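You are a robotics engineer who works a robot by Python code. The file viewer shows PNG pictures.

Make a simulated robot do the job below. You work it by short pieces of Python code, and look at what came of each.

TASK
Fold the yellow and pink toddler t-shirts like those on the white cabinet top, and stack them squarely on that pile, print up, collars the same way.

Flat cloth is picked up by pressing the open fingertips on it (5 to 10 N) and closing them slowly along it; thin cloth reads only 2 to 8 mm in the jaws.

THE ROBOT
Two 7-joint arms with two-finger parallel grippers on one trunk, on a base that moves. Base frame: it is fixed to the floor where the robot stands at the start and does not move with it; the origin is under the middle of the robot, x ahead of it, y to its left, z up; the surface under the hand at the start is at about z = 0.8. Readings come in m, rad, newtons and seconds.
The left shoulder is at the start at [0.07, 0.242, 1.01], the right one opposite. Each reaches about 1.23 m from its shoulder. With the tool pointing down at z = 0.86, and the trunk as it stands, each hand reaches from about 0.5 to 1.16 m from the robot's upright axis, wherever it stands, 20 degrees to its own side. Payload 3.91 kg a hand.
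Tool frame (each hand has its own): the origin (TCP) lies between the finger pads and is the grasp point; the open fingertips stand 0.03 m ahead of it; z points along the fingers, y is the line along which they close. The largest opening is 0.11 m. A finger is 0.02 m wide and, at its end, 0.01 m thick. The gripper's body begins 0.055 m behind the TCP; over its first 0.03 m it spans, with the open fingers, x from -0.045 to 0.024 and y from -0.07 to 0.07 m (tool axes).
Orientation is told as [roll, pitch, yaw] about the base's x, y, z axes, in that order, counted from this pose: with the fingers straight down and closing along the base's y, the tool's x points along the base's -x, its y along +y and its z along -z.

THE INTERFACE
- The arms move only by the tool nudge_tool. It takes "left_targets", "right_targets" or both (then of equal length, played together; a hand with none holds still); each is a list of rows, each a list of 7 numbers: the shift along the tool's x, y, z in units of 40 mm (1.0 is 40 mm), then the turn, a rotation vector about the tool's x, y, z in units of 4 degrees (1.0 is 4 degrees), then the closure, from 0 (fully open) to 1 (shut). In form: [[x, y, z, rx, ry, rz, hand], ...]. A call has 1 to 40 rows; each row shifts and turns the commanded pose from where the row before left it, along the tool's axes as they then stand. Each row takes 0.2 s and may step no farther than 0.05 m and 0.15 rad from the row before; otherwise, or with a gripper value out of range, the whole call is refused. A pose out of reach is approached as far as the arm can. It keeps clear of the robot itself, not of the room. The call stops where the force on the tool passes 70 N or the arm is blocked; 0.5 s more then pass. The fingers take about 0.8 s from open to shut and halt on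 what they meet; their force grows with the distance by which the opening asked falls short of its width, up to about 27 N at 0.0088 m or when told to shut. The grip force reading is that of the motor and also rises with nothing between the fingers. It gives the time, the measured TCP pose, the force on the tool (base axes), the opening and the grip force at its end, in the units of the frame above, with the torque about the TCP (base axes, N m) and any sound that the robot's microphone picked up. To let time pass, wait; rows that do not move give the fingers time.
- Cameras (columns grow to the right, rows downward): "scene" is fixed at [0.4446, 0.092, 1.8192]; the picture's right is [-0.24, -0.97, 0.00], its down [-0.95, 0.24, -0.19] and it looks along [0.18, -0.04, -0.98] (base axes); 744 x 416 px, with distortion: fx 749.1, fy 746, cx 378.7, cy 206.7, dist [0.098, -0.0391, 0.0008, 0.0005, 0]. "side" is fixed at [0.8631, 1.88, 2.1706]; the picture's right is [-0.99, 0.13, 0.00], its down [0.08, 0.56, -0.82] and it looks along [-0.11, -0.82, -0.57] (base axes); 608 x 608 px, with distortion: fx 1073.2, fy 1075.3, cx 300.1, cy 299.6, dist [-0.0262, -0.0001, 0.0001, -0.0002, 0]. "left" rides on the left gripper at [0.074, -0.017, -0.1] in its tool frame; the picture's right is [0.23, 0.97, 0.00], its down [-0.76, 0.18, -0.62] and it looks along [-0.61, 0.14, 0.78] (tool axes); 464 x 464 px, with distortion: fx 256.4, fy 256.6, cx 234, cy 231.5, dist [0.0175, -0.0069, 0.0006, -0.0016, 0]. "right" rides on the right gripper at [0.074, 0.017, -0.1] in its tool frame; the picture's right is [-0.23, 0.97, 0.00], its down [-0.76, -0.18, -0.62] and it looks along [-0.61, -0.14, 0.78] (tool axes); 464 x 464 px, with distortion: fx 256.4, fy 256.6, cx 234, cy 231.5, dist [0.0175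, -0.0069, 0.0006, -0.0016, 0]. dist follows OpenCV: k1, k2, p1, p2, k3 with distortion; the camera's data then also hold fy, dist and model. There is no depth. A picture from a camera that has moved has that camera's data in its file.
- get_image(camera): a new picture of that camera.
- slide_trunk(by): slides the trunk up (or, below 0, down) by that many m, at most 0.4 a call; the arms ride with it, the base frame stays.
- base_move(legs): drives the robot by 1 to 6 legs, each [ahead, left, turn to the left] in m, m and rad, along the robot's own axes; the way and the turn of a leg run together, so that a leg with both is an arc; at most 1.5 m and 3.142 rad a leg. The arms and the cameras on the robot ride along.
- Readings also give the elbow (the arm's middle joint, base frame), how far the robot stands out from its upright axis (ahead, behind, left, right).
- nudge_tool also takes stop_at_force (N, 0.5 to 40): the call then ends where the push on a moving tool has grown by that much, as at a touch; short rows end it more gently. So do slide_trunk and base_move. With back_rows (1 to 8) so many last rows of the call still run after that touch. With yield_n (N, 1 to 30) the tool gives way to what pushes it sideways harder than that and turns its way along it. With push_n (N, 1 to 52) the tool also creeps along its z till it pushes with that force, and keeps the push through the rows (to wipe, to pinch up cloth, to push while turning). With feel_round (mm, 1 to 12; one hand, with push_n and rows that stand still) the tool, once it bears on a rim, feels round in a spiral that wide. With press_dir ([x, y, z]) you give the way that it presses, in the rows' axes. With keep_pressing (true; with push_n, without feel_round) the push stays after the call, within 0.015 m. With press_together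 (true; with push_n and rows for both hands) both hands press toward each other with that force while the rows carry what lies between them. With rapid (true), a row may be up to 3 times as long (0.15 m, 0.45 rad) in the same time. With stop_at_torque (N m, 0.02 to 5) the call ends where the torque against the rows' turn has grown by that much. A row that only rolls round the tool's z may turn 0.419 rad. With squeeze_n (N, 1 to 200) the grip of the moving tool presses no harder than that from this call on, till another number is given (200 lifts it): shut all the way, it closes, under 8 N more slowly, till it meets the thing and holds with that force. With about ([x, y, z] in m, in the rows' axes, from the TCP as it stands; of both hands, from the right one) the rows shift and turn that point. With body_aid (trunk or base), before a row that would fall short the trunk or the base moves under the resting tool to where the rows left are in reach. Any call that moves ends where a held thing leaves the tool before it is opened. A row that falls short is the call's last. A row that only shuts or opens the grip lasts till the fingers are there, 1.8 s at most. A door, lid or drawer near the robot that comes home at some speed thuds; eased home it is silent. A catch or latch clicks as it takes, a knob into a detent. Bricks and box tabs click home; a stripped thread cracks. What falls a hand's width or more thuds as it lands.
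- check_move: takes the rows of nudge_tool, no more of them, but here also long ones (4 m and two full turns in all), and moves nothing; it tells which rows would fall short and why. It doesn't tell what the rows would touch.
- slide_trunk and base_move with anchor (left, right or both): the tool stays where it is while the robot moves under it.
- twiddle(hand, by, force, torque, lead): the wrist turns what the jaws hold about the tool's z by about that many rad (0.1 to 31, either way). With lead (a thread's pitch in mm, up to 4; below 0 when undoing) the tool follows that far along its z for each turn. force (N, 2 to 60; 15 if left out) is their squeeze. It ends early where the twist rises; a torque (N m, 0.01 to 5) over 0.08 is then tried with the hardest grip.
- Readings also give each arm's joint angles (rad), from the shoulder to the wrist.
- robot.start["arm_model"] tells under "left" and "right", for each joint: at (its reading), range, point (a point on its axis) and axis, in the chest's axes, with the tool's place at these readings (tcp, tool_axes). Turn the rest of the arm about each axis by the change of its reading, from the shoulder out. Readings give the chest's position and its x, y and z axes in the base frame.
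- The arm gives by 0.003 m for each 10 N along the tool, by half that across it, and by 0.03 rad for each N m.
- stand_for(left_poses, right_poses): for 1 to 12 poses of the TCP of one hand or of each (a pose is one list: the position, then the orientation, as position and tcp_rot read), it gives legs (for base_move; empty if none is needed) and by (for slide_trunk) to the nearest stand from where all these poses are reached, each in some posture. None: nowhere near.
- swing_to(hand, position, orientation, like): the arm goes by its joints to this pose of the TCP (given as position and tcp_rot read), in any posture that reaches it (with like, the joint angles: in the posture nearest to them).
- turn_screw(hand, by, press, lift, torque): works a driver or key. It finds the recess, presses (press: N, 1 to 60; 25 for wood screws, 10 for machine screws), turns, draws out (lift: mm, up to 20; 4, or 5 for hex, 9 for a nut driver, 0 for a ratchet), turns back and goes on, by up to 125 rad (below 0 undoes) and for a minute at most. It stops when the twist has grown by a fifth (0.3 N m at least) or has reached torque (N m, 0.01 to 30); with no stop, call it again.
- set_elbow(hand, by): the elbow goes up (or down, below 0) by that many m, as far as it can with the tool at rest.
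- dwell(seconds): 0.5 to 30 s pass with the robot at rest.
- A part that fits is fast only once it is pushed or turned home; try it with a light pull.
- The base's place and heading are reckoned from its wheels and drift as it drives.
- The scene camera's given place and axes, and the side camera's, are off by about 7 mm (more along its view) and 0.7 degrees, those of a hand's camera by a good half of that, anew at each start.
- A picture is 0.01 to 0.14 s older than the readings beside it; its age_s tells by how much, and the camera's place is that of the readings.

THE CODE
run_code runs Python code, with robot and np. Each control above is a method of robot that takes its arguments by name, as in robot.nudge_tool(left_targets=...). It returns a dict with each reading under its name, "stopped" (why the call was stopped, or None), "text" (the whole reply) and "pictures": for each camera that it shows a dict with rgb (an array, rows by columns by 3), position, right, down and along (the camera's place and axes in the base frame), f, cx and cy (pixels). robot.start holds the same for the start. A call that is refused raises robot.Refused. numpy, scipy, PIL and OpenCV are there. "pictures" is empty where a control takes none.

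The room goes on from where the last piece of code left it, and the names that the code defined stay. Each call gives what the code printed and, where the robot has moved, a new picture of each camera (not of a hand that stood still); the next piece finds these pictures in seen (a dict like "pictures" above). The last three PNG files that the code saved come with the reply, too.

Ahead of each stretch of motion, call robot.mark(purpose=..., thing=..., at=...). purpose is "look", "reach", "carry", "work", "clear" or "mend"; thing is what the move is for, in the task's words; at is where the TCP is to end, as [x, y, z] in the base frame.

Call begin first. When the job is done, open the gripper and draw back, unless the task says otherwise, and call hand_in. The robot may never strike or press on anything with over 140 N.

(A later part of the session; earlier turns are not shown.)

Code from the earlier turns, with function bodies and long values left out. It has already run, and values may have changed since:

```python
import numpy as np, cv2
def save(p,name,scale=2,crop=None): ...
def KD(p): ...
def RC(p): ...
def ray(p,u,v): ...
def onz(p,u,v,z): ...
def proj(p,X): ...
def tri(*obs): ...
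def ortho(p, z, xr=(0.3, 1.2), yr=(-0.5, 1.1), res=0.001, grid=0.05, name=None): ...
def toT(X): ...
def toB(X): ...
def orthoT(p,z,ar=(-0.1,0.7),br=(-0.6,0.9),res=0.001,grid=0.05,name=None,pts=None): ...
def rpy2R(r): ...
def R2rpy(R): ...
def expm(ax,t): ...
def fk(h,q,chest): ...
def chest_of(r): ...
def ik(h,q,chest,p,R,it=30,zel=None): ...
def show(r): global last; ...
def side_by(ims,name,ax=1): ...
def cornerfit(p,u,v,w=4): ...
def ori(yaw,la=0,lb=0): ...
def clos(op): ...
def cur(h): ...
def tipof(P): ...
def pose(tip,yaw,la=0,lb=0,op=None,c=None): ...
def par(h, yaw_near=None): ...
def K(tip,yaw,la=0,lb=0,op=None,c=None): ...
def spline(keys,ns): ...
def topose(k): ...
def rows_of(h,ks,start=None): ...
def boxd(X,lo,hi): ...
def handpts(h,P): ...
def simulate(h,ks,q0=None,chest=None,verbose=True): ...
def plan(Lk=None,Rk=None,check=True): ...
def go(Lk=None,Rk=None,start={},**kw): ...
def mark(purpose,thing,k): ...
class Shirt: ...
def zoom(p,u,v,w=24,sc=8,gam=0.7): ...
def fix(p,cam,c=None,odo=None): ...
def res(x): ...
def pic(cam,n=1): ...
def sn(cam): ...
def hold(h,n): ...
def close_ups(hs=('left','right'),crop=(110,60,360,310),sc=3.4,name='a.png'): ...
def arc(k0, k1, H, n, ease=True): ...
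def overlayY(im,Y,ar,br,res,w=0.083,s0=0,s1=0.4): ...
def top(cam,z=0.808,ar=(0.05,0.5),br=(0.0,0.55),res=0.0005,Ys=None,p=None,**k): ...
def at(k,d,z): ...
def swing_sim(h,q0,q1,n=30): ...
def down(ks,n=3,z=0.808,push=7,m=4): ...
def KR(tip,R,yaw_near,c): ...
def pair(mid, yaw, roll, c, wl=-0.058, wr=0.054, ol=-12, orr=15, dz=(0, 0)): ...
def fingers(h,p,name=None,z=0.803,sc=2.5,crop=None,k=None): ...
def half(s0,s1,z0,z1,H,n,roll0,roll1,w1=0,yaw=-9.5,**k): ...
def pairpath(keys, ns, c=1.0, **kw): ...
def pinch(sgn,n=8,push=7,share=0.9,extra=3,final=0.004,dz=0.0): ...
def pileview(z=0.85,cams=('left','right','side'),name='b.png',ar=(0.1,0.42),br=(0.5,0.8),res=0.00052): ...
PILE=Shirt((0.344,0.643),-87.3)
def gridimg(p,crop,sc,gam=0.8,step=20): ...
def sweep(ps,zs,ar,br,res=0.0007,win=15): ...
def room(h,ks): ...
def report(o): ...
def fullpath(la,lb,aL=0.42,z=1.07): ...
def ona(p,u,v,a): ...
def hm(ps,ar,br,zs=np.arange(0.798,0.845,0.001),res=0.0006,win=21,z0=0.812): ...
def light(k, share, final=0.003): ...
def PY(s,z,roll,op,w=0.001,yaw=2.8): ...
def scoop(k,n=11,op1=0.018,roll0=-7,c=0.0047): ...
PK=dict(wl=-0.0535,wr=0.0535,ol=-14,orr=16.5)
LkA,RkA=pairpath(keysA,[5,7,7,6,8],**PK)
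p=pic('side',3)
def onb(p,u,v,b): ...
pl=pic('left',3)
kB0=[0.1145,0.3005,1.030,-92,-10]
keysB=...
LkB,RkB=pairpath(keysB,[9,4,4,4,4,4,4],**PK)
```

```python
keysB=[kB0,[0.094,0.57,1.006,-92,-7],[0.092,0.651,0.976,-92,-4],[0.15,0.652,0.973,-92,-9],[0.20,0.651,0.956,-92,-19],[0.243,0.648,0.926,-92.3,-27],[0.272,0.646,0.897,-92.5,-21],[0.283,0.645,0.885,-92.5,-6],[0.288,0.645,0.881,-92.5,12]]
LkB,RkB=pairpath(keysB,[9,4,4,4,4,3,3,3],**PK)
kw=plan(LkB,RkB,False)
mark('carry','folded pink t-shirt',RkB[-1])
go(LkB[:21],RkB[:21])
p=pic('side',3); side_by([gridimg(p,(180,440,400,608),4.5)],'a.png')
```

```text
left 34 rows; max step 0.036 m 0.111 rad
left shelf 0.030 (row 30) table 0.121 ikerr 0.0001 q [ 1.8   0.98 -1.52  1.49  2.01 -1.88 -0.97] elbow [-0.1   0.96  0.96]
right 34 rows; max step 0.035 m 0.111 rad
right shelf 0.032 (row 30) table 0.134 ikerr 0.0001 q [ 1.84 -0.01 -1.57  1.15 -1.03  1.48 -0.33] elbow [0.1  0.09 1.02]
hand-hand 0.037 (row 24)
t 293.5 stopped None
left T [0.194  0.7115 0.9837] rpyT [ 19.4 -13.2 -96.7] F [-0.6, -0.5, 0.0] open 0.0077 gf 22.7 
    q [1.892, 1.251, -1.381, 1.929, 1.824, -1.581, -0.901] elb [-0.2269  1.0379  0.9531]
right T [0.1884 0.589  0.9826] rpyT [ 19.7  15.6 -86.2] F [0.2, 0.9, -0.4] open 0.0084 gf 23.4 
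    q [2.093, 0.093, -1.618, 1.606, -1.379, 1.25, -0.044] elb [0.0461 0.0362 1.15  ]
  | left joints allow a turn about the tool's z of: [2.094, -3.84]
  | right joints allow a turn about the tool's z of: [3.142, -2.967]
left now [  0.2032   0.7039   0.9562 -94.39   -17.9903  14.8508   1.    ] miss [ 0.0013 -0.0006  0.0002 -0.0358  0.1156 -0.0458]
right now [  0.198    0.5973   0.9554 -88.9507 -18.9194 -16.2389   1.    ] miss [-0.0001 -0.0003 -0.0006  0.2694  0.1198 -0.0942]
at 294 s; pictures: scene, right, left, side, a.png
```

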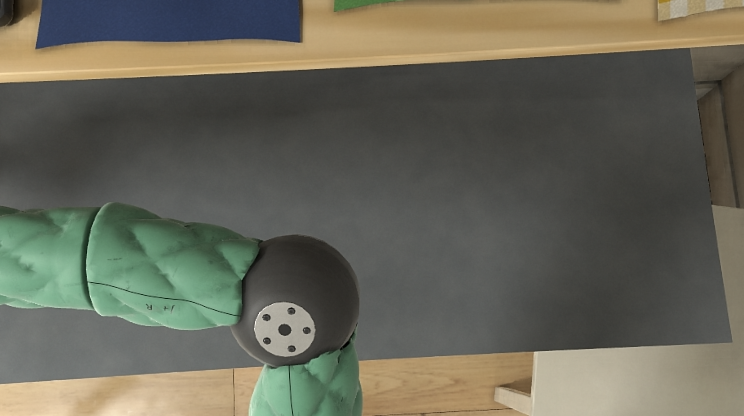

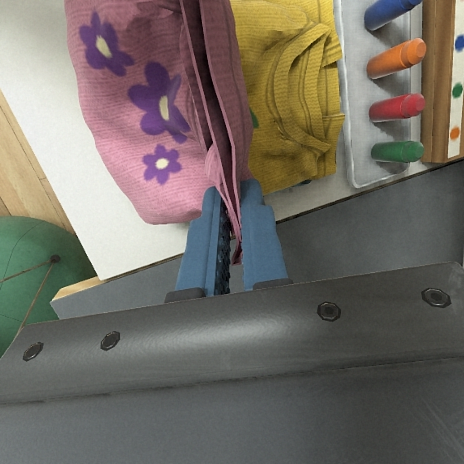

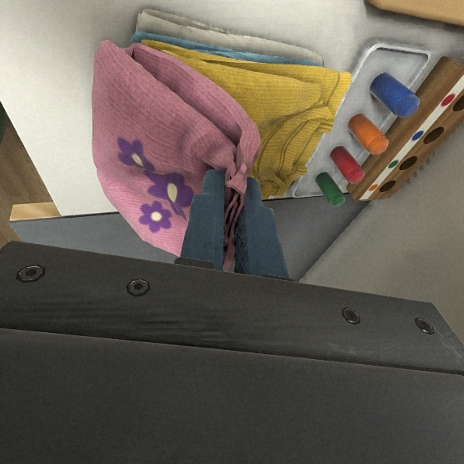

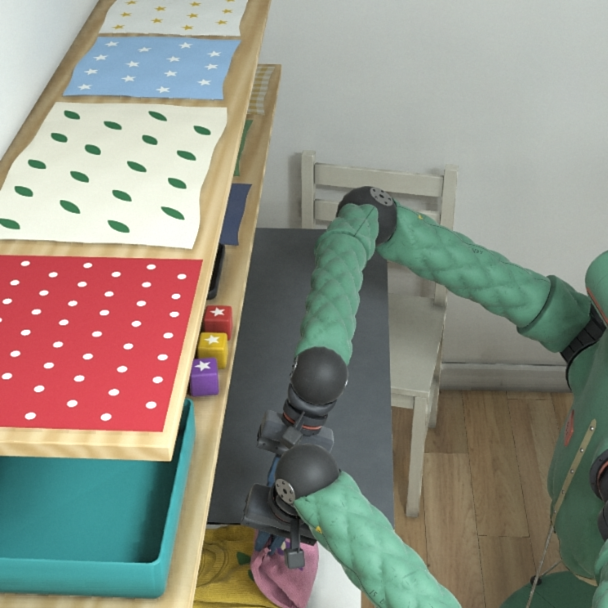

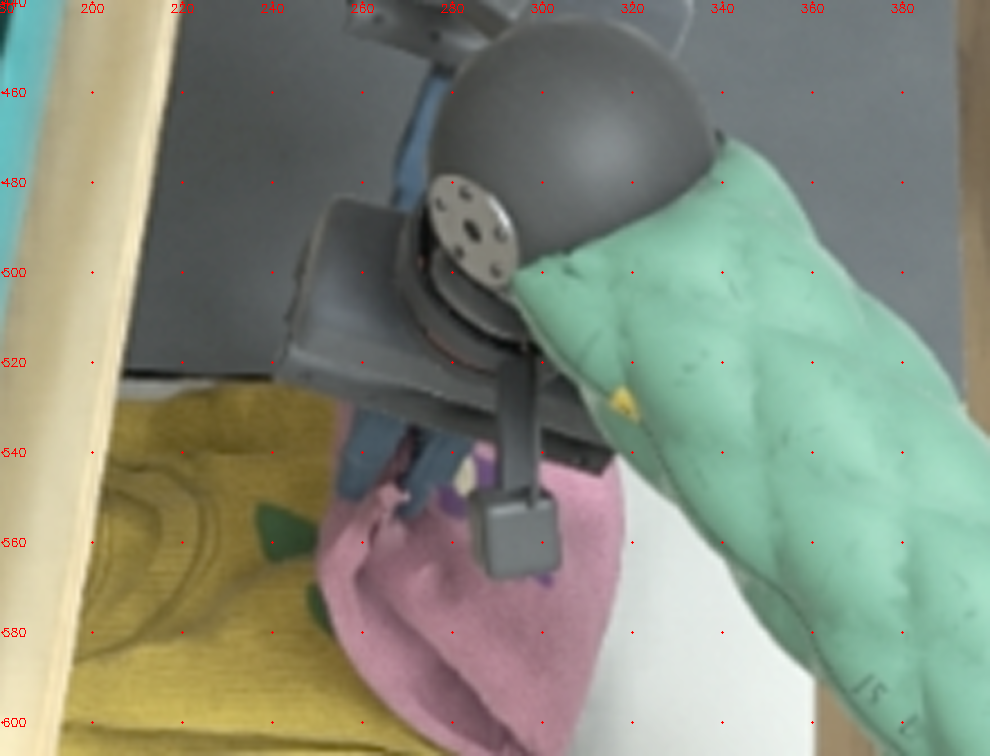

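```python
pl,pr,pd=pic('left',3),pic('right',3),pic('side',3)
side_by([top(c,0.862,(0.08,0.42),(0.5,0.8),0.00055,PILE,p=p,w=0.082,s1=0.195) for c,p in(('left',pl),('right',pr),('side',pd))],'b.png')
```

```text
at 294 s; pictures: b.png
```

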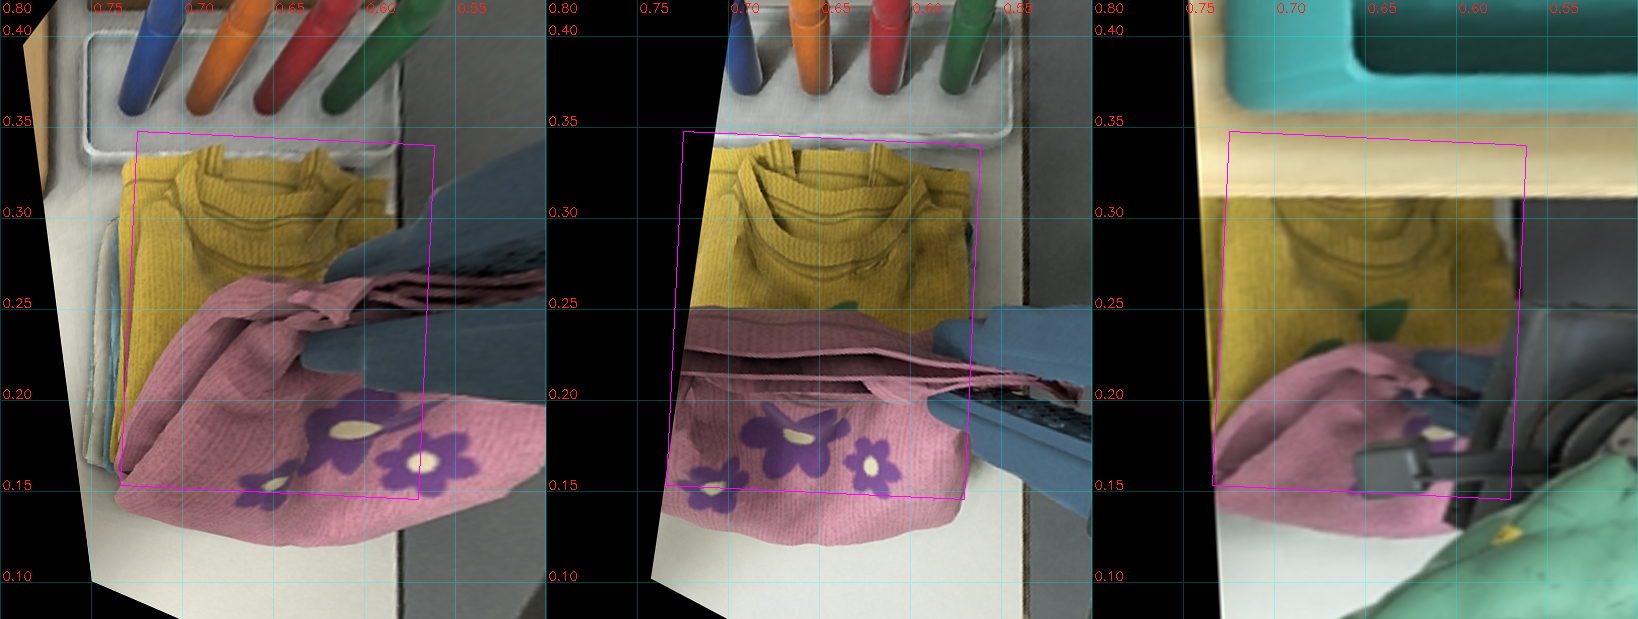

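```python
go(LkB[21:28],RkB[21:28])
pl,pr,pd=pic('left',3),pic('right',3),pic('side',3)
side_by([top(c,0.875,(0.08,0.42),(0.5,0.8),0.00055,PILE,p=p,w=0.082,s1=0.195) for c,p in(('left',pl),('right',pr),('side',pd))],'b.png')
```

```text
t 296.0 stopped None
left T [0.2653 0.7078 0.9246] rpyT [ 21.8 -13.2 -97.9] F [-0.8, -0.7, 0.0] open 0.0077 gf 22.7 
    q [1.813, 1.197, -1.435, 1.847, 1.74, -1.447, -0.977] elb [-0.1951  1.0256  0.941 ]
right T [0.2591 0.5844 0.9238] rpyT [ 22.   15.3 -86.5] F [-0.2, 1.2, 0.2] open 0.0084 gf 24.2 
    q [2.018, 0.082, -1.684, 1.531, -1.471, 1.189, -0.099] elb [0.0654 0.0418 1.111 ]
  | left joints allow a turn about the tool's z of: [1.92, -4.014]
  | right joints allow a turn about the tool's z of: [3.142, -2.793]
left now [  0.2754   0.7      0.8975 -95.3703 -20.0227  15.4376   1.    ] miss [ 0.0011  0.0005  0.0005 -0.263  -0.0938  0.2407]
right now [  0.2698   0.5924   0.897  -89.4473 -21.3137 -15.8793   1.    ] miss [ 0.0002 -0.0001 -0.     -0.026  -0.1916  0.0813]
at 299 s; pictures: scene, right, left, side, b.png
```

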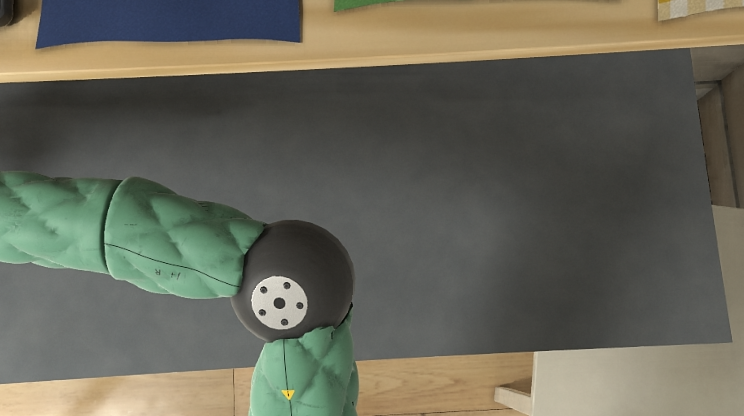

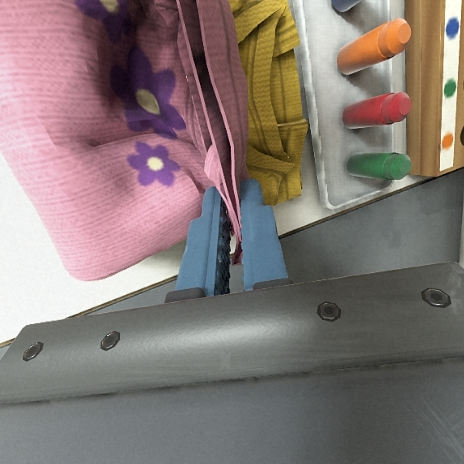

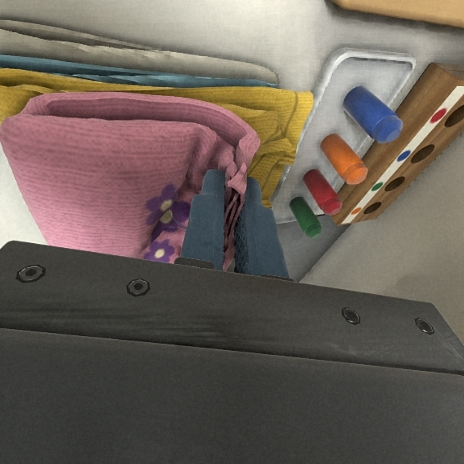

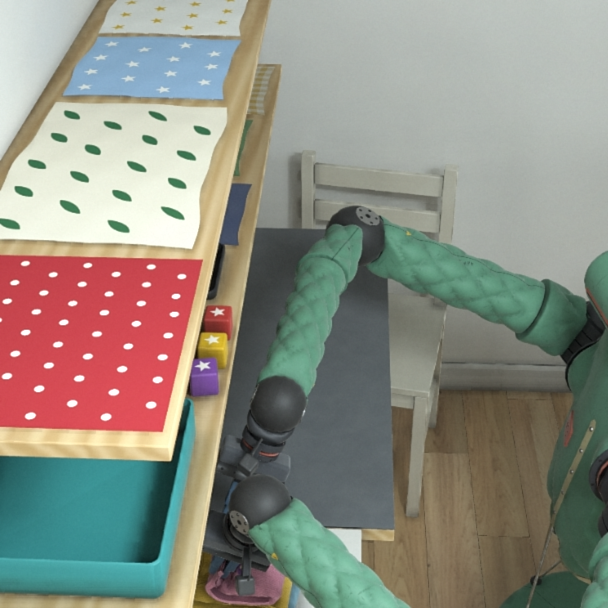

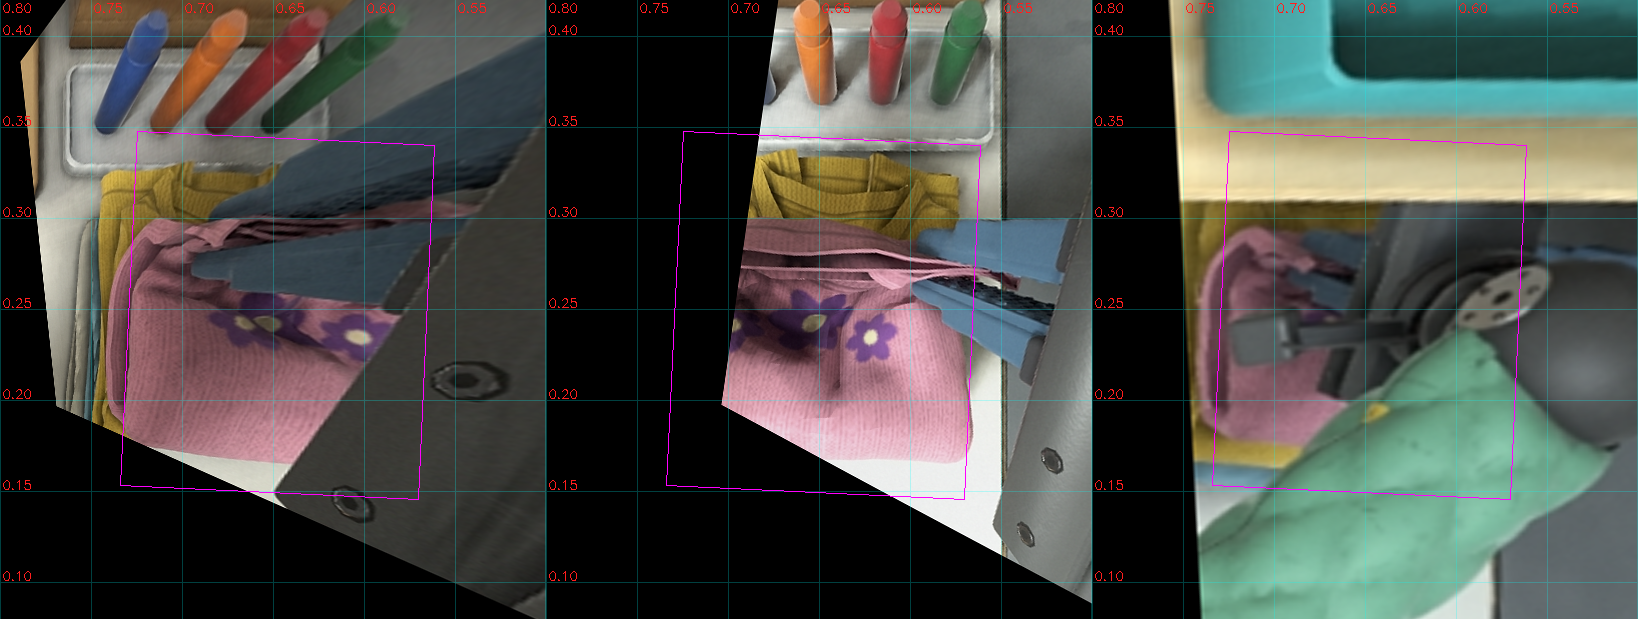

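```python
keysC=[[0.2726,0.6462,0.897,-92.5,-21],[0.271,0.646,0.884,-92.5,-6],[0.266,0.646,0.881,-92.5,10],[0.262,0.646,0.882,-92.5,24]]
LkC,RkC=pairpath(keysC,[3,3,3],**PK)
kw=plan(LkC,RkC)
mark('carry','folded pink t-shirt',RkC[-1])
go(LkC,RkC)
pl,pr,pd=pic('left',3),pic('right',3),pic('side',3)
side_by([top(c,0.875,(0.08,0.42),(0.5,0.8),0.00055,PILE,p=p,w=0.082,s1=0.195) for c,p in(('left',pl),('right',pr),('side',pd))],'b.png')
```

```text
left 9 rows; max step 0.006 m 0.095 rad
left shelf 0.031 (row 2) table 0.118 ikerr 0.0022 q [ 1.87  0.96 -1.64  1.46  2.17 -1.99 -0.91] elbow [-0.09  0.96  0.98]
right 9 rows; max step 0.006 m 0.095 rad
right shelf 0.034 (row 3) table 0.121 ikerr 0.0000 q [ 1.8  -0.01 -1.52  1.12 -0.9   1.57 -0.29] elbow [0.1  0.09 1.  ]
hand-hand 0.037 (row 8)
every row is in reach
t 306.8 stopped None
left T [0.2754 0.7055 0.9086] rpyT [-24.9 -12.8 -86.6] F [0.4, -0.2, 0.2] open 0.0074 gf 21.7 
    q [1.881, 0.967, -1.639, 1.484, 2.176, -1.99, -0.89] elb [-0.0972  0.9596  0.982 ]
right T [0.2714 0.5837 0.908 ] rpyT [-25.2  15.1 -99.5] F [1.1, 1.1, 0.3] open 0.0084 gf 23.9 
    q [1.801, 0.003, -1.517, 1.148, -0.899, 1.564, -0.274] elb [0.1012 0.0842 1.007 ]
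  | left joints allow a turn about the tool's z of: [2.094, -4.189]
  | right joints allow a turn about the tool's z of: [3.84, -2.793]
left now [  0.2632   0.6988   0.8821 -89.4759  24.3725  13.4659   1.    ] miss [-0.0012 -0.0007  0.0001  0.0341  0.2572  0.094 ]
right now [  0.26     0.5928   0.8818 -96.1185  22.8018 -18.1494   1.    ] miss [ 0.0003  0.0002 -0.0002 -0.088   0.2475 -0.1673]
at 308 s; pictures: scene, right, left, side, b.png
```

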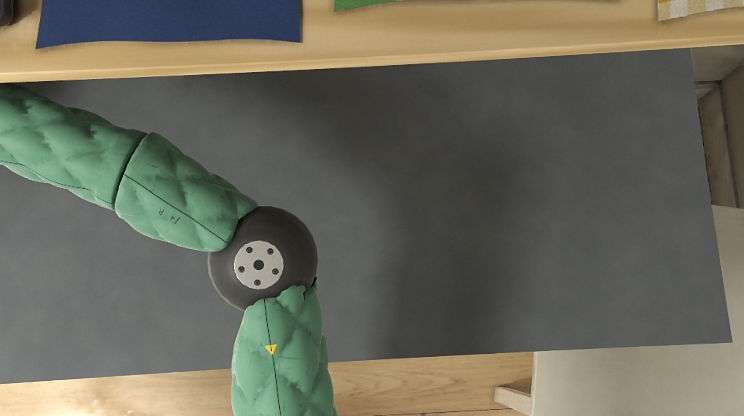

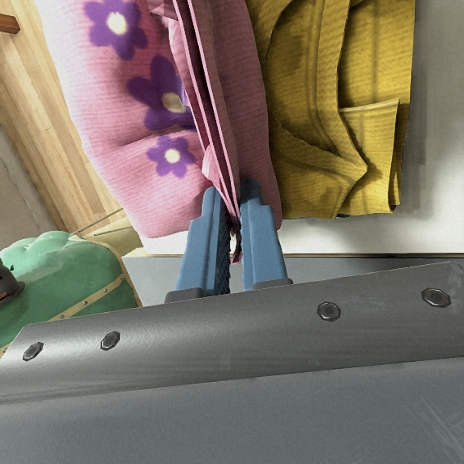

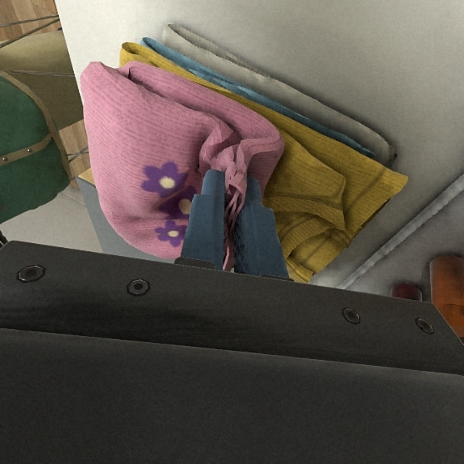

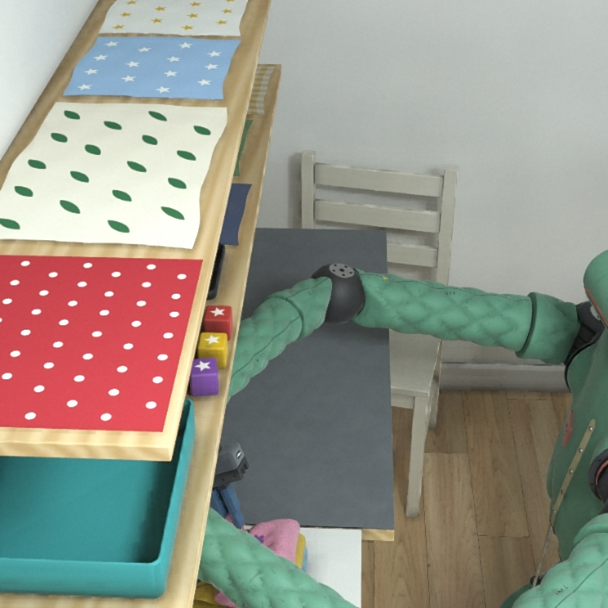

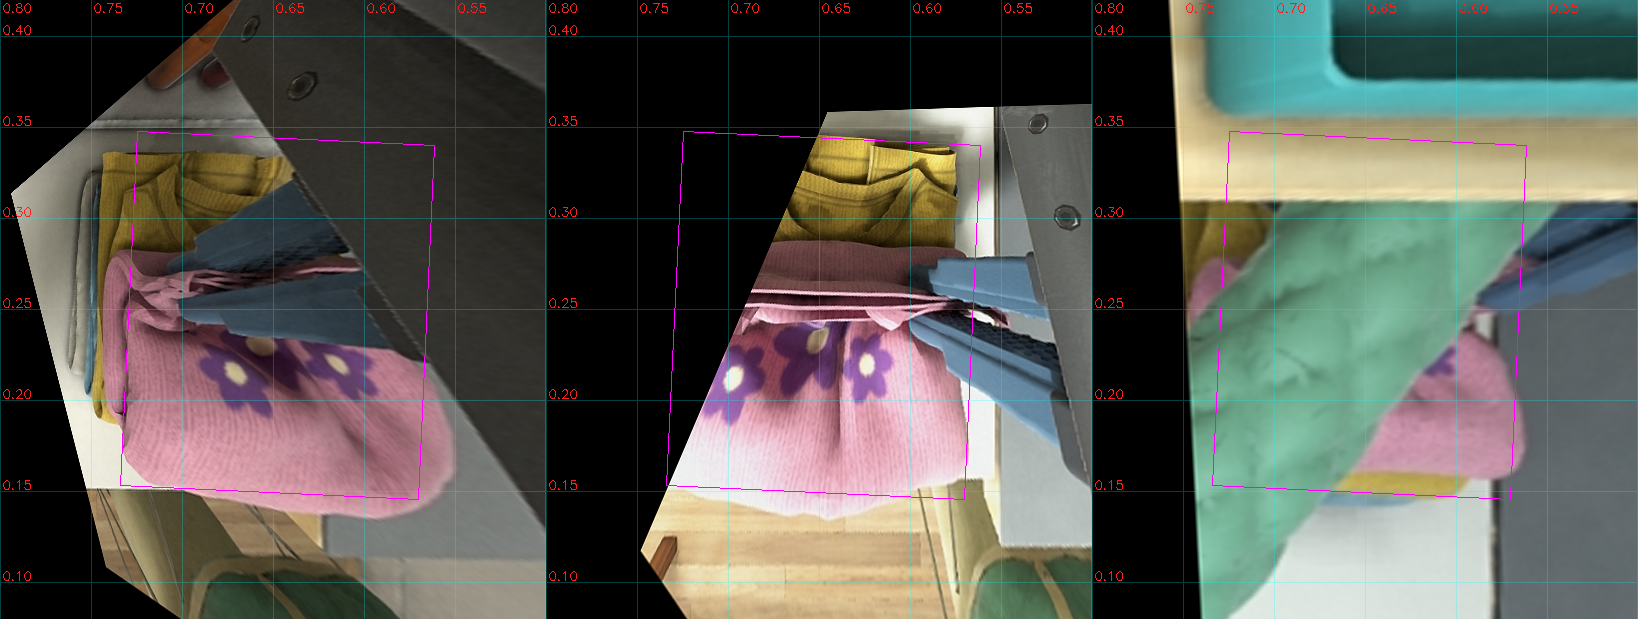

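```python
c=clos(0.024)
keysD=[[0.2616,0.6458,0.882,-92.5,24,1],[0.270,0.6455,0.885,-92.5,22,c],[0.295,0.6445,0.885,-92.5,14,c],[0.325,0.643,0.879,-92.5,2,c],[0.352,0.642,0.876,-92.5,-12,c],[0.350,0.642,0.894,-92.5,-29,c],[0.315,0.643,0.918,-92.5,-37,c]]
LkD,RkD=pairpath(keysD,[3,3,3,3,3,3],**PK)
kw=plan(LkD,RkD)
for h,b in(('left',LkD),('right',RkD)):
    o=simulate(h,b,verbose=False); print(report(o))
    print([round(float((boxd(x[1],[0.255,-0.7,1.177],[0.7,1.1,1.46])-x[2]).min()),3) for x in o])
```

```text
left 18 rows; max step 0.019 m 0.109 rad
left shelf 0.033 (row 6) table 0.130 ikerr 0.0001 q [ 1.86  1.21 -1.52  1.86  1.59 -1.18 -1.  ] elbow [-0.2   1.03  0.95]
right 18 rows; max step 0.019 m 0.109 rad
right shelf 0.036 (row 6) table 0.123 ikerr 0.0001 q [ 2.08  0.07 -1.78  1.54 -1.7   1.08 -0.04] elbow [0.06 0.05 1.14]
hand-hand 0.037 (row 17)
every row is in reach
shelf 0.033 table 0.130 pile 0.050
[0.048, 0.046, 0.044, 0.042, 0.038, 0.035, 0.033, 0.034, 0.035, 0.036, 0.039, 0.042, 0.045, 0.046, 0.046, 0.048, 0.052, 0.059]
shelf 0.036 table 0.123 pile 0.044
[0.05, 0.048, 0.046, 0.044, 0.041, 0.037, 0.036, 0.036, 0.037, 0.039, 0.041, 0.045, 0.047, 0.048, 0.049, 0.052, 0.058, 0.066]
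at 308 s; pictures: scene, side
```

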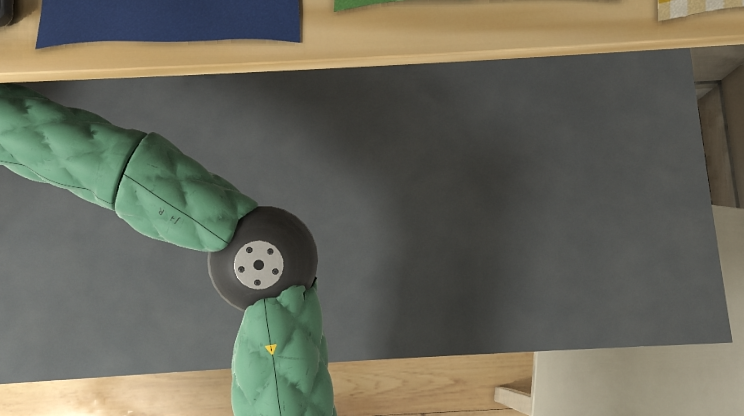

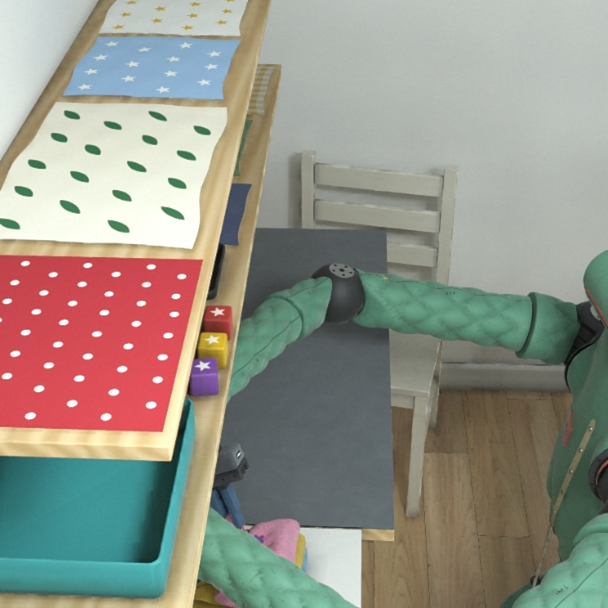

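```python
keysD=[[0.2616,0.6458,0.882,-92.5,24,1],[0.275,0.6455,0.885,-92.5,25,1],[0.283,0.645,0.887,-92.5,22,c],[0.303,0.6443,0.886,-92.5,13,c],[0.328,0.643,0.881,-92.5,1,c],[0.354,0.642,0.877,-92.5,-12,c],[0.352,0.642,0.895,-92.5,-29,c],[0.32,0.643,0.92,-92.5,-37,c]]
LkD,RkD=pairpath(keysD,[2,3,3,3,3,3,3],**PK)
kw=plan(LkD,RkD,False)
mark('clear','folded pink t-shirt',RkD[-1])
go(LkD,RkD)
pl,pr,pd=pic('left',3),pic('right',3),pic('side',3)
side_by([top(c_,0.88,(0.08,0.42),(0.5,0.8),0.00055,PILE,p=p,w=0.082,s1=0.195) for c_,p in(('left',pl),('right',pr),('side',pd))],'b.png')
```

```text
left 20 rows; max step 0.018 m 0.110 rad
left shelf 0.032 (row 8) table 0.129 ikerr 0.0010 q [ 1.92  1.2  -1.59  1.85  1.61 -1.16 -1.  ] elbow [-0.2   1.03  0.96]
right 20 rows; max step 0.018 m 0.110 rad
right shelf 0.034 (row 8) table 0.122 ikerr 0.0001 q [ 2.08  0.06 -1.78  1.53 -1.69  1.08 -0.05] elbow [0.06 0.05 1.14]
hand-hand 0.037 (row 8)
t 313.4 stopped None
left T [0.3039 0.7048 0.9444] rpyT [  37.7  -11.2 -100.7] F [-0.7, -0.3, 0.1] open 0.0235 gf 0.0 
    q [1.948, 1.208, -1.607, 1.866, 1.613, -1.168, -0.991] elb [-0.2078  1.0283  0.964 ]
right T [0.2981 0.5822 0.9441] rpyT [ 38.1  12.9 -82.3] F [-0.5, 0.1, 0.2] open 0.024 gf 0.2 
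    q [2.086, 0.073, -1.772, 1.545, -1.695, 1.091, -0.045] elb [0.0503 0.0461 1.142 ]
  | left joints allow a turn about the tool's z of: [1.92, -4.014]
  | right joints allow a turn about the tool's z of: [3.142, -2.967]
left now [  0.321    0.6968   0.9211 -96.8978 -35.4805  16.392    0.7818] miss [-0.0013  0.0004  0.0011  0.3073  0.0482 -0.1783]
right now [  0.3157   0.5899   0.9211 -86.7994 -36.5833 -15.9457   0.7818] miss [-0.002   0.0003  0.0011  0.1457  0.0656  0.147 ]
at 313 s; pictures: scene, right, left, side, b.png
```

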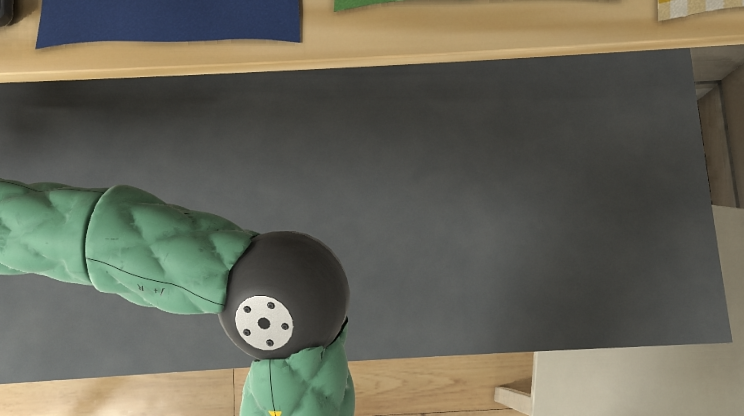

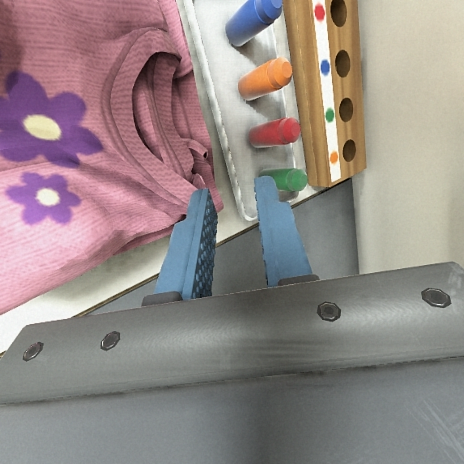

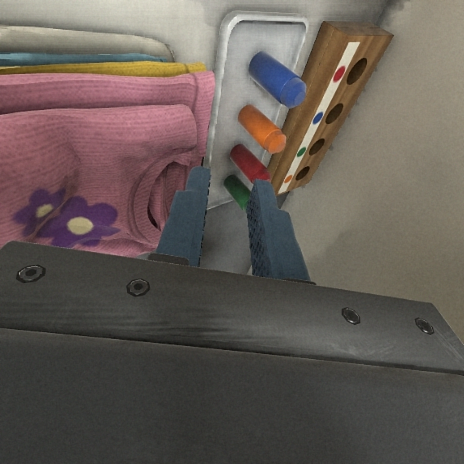

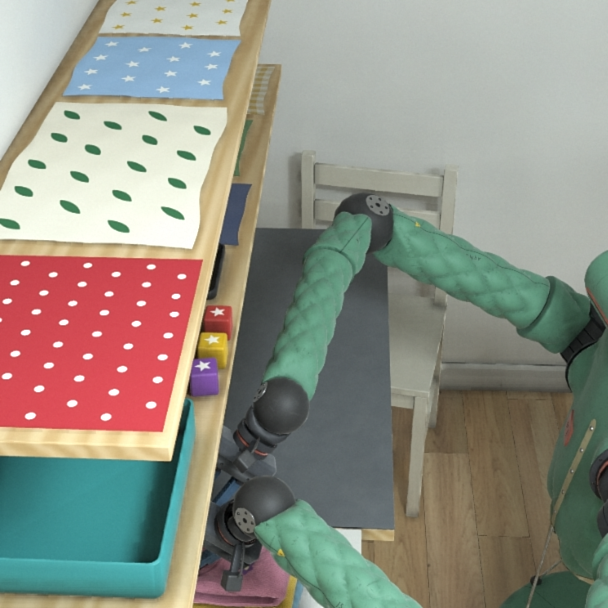

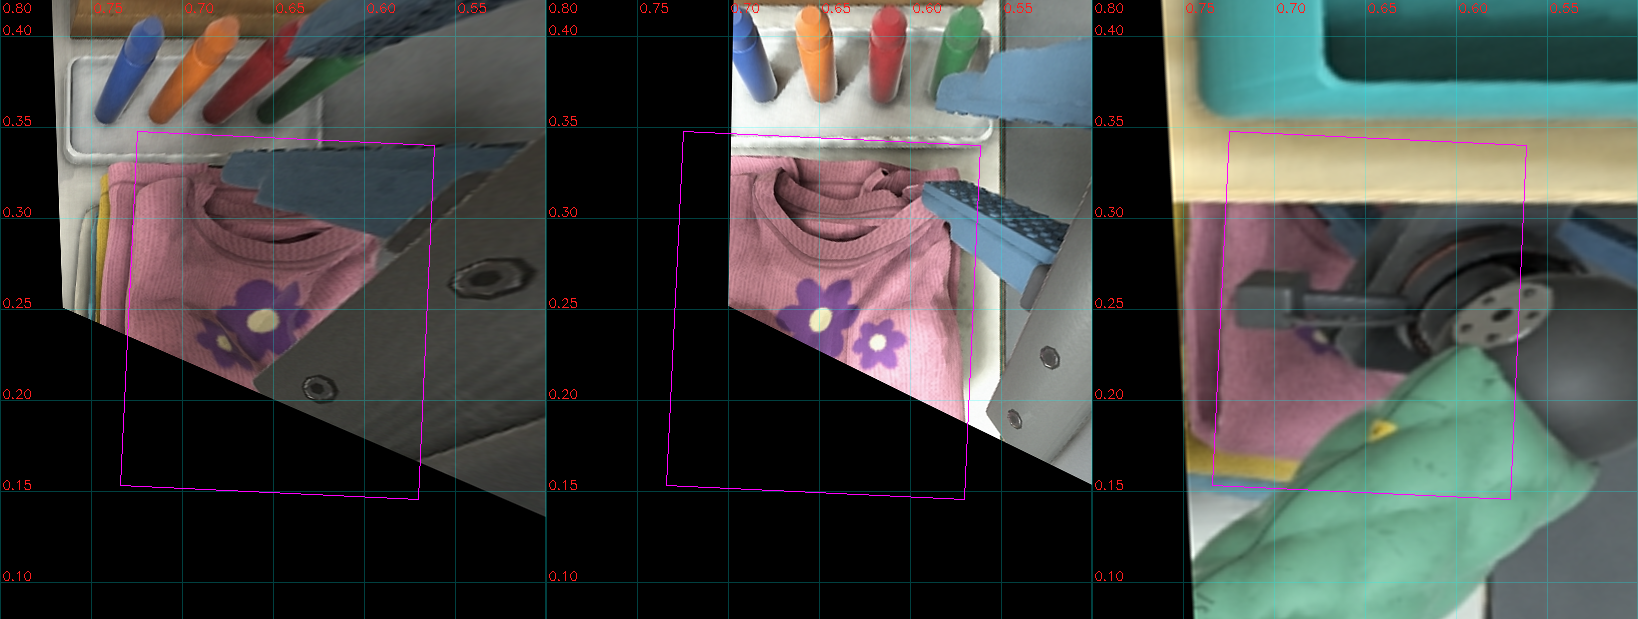

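```python
keysE=[[0.3185,0.643,0.921,-92.5,-37,c],[0.26,0.645,0.95,-92.5,-34,clos(0.035)],[0.19,0.646,0.98,-92.5,-27,clos(0.05)]]
LkE,RkE=pairpath(keysE,[3,4],**PK)
kw=plan(LkE,RkE,False)
mark('clear','pile of t-shirts',RkE[-1])
go(LkE,RkE)
pl2,pr2,pd2=pic('left',3),pic('right',3),pic('side',3)
side_by([top(c_,0.88,(0.08,0.42),(0.5,0.8),0.00055,PILE,p=p,w=0.082,s1=0.195) for c_,p in(('left',pl2),('right',pr2),('side',pd2))],'b.png')
side_by([gridimg(pl2,(0,0,330,260),2.6),gridimg(pr2,(60,0,390,260),2.6)],'a.png')
```

```text
left 7 rows; max step 0.023 m 0.036 rad
left shelf 0.057 (row 0) table 0.161 ikerr 0.0000 q [ 2.07  1.29 -1.55  1.98  1.8  -1.45 -0.92] elbow [-0.26  1.05  0.97]
right 7 rows; max step 0.022 m 0.036 rad
right shelf 0.064 (row 0) table 0.154 ikerr 0.0000 q [ 2.16  0.1  -1.65  1.65 -1.47  1.22  0.02] elbow [0.03 0.04 1.18]
hand-hand 0.037 (row 6)
t 315.3 stopped None
left T [0.18   0.7078 1.005 ] rpyT [ 27.9 -12.2 -98.9] F [-0.3, -0.1, -0.3] open 0.0497 gf 0.2 
    q [2.068, 1.295, -1.536, 1.995, 1.794, -1.457, -0.915] elb [-0.259   1.0461  0.969 ]
right T [0.1744 0.5849 1.0047] rpyT [ 28.   14.8 -84.9] F [0.1, 0.1, 0.0] open 0.0499 gf 0.0 
    q [2.173, 0.101, -1.651, 1.67, -1.464, 1.216, 0.03] elb [0.0225 0.0317 1.185 ]
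  | left joints allow a turn about the tool's z of: [2.094, -3.84]
  | right joints allow a turn about the tool's z of: [2.967, -2.967]
left now [  0.193    0.7001   0.9791 -95.9042 -26.0147  15.4517   0.5455] miss [ 0.0006  0.0006 -0.0009 -0.0272 -0.229  -0.2109]
right now [  0.1879   0.5928   0.9791 -88.6167 -26.9938 -16.0332   0.5455] miss [ 0.0002  0.0003 -0.0009 -0.104  -0.0453 -0.0813]
at 315 s; pictures: scene, right, left, side, b.png, a.png
```

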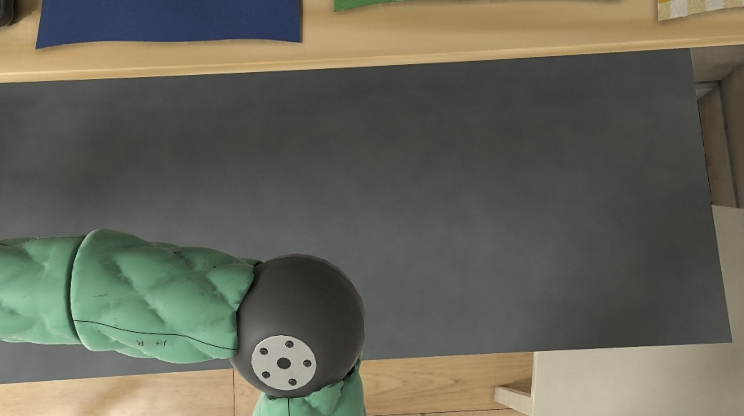

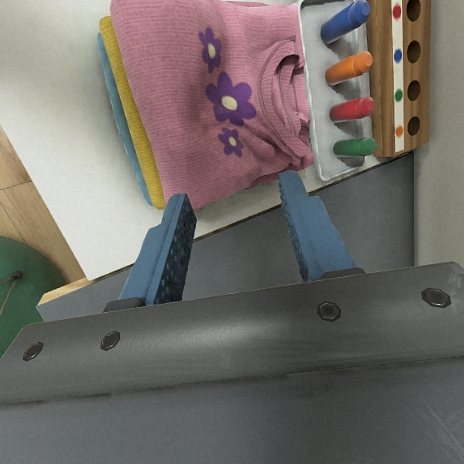

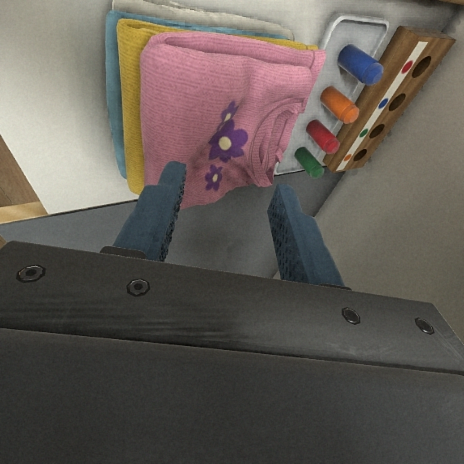

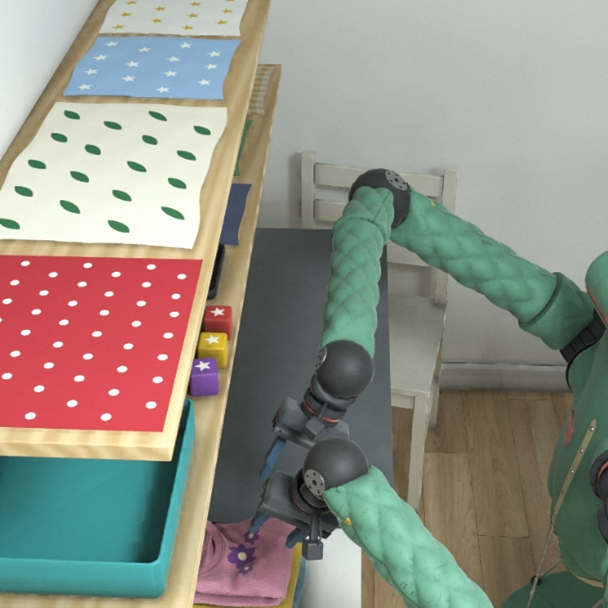

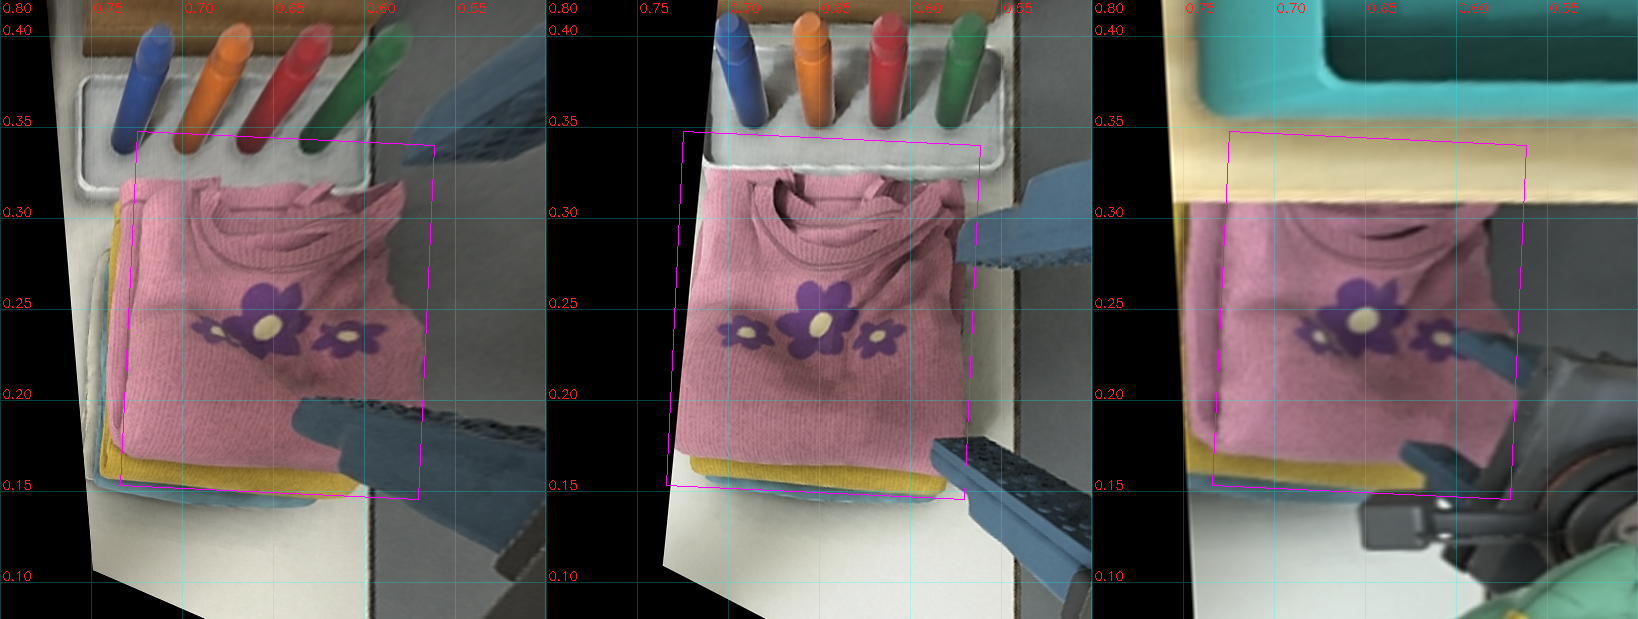

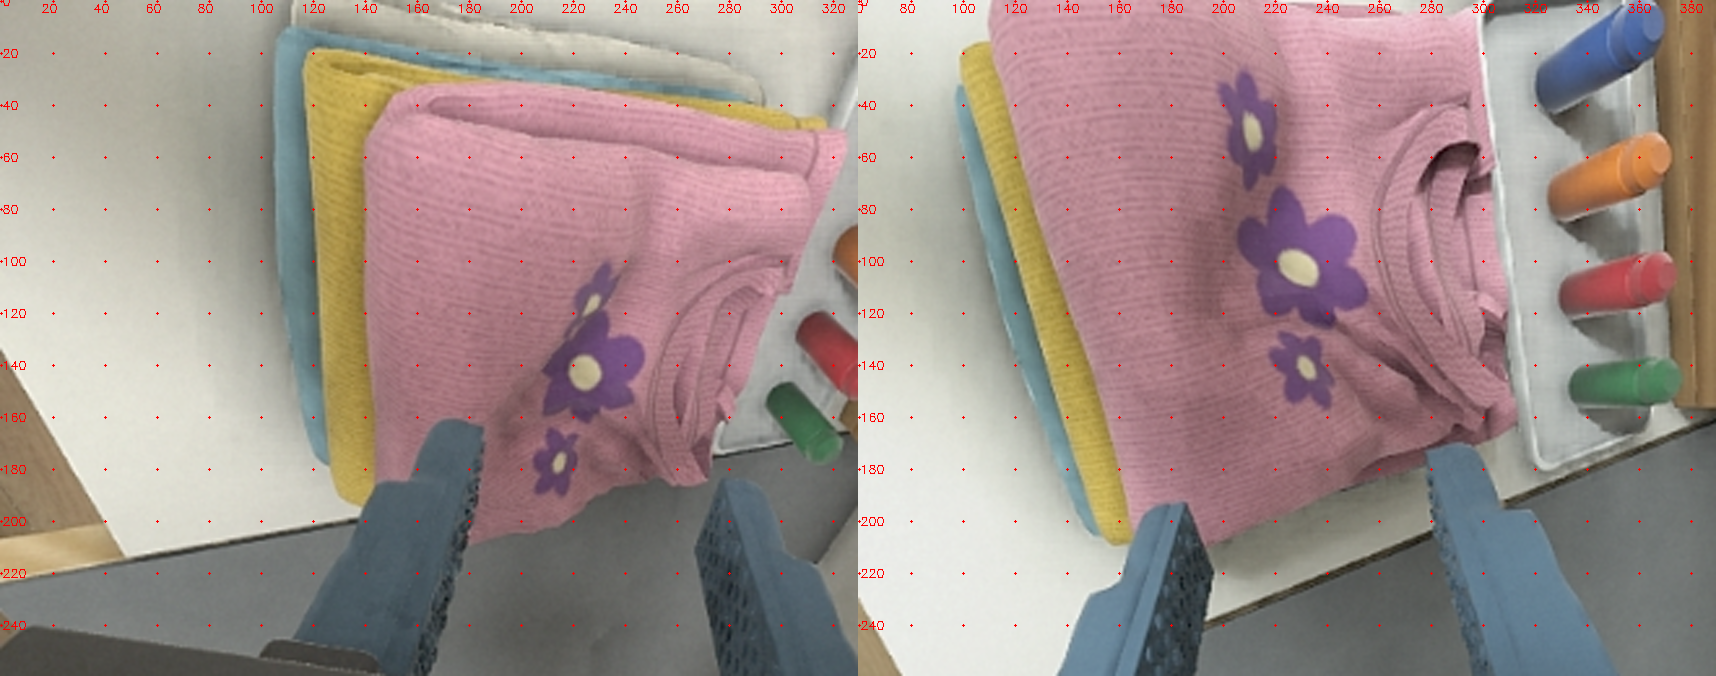

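```python
def T3(n,*obs):
    X,e=tri(*obs); print(n,toT(X).round(4),np.round(e,4))
T3('big flower',(pl2,224,143),(pr2,229,103),(pd2,241,556))
T3('right flower',(pl2,214,177),(pr2,232,141))
T3('left flower',(pl2,227,117),(pr2,211,50))
T3('left neck',(pl2,297,108),(pr2,298,55))
T3('hem left corner',(pl2,325,49),(pr2,298,4))
T3('hem strip tip',(pl2,279,160),(pr2,303,122))
def hm2(ps,z0,zs,ar=(0.12,0.38),br=(0.54,0.77),res=0.0006,win=23,thr=0.5):
    Z,b=sweep(ps,zs,ar,br,res,win); im=cv2.resize(orthoT(ps[0],z0,ar,br,res),None,fx=2,fy=2); st=int(0.014/res)
    for r in range(st//2,Z.shape[0],st):
        for c_ in range(st//2,Z.shape[1],st):
            if b[r,c_]>thr: cv2.putText(im,'%d'%round((Z[r,c_]-0.8)*1000),(int(c_*2)-8,int(r*2)+4),0,0.45,(0,0,0),1)
    return im
zs=np.arange(0.83,0.915,0.001)
side_by([hm2([pr2,pl2],0.875,zs),hm2([pr2,pr],0.875,zs)],'a.png')
```

```text
big flower [0.2439 0.6487 0.8752] [0.0016 0.0008 0.002 ]
right flower [0.2311 0.6182 0.8883] [0.0008 0.0008]
left flower [0.2324 0.6873 0.8907] [0.0003 0.0003]
left neck [0.3287 0.6753 0.8664] [0.0024 0.0024]
hem left corner [0.3532 0.7224 0.8464] [0.0022 0.0022]
hem strip tip [0.3208 0.6151 0.8745] [0.0007 0.0007]
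at 315 s; pictures: a.png
```

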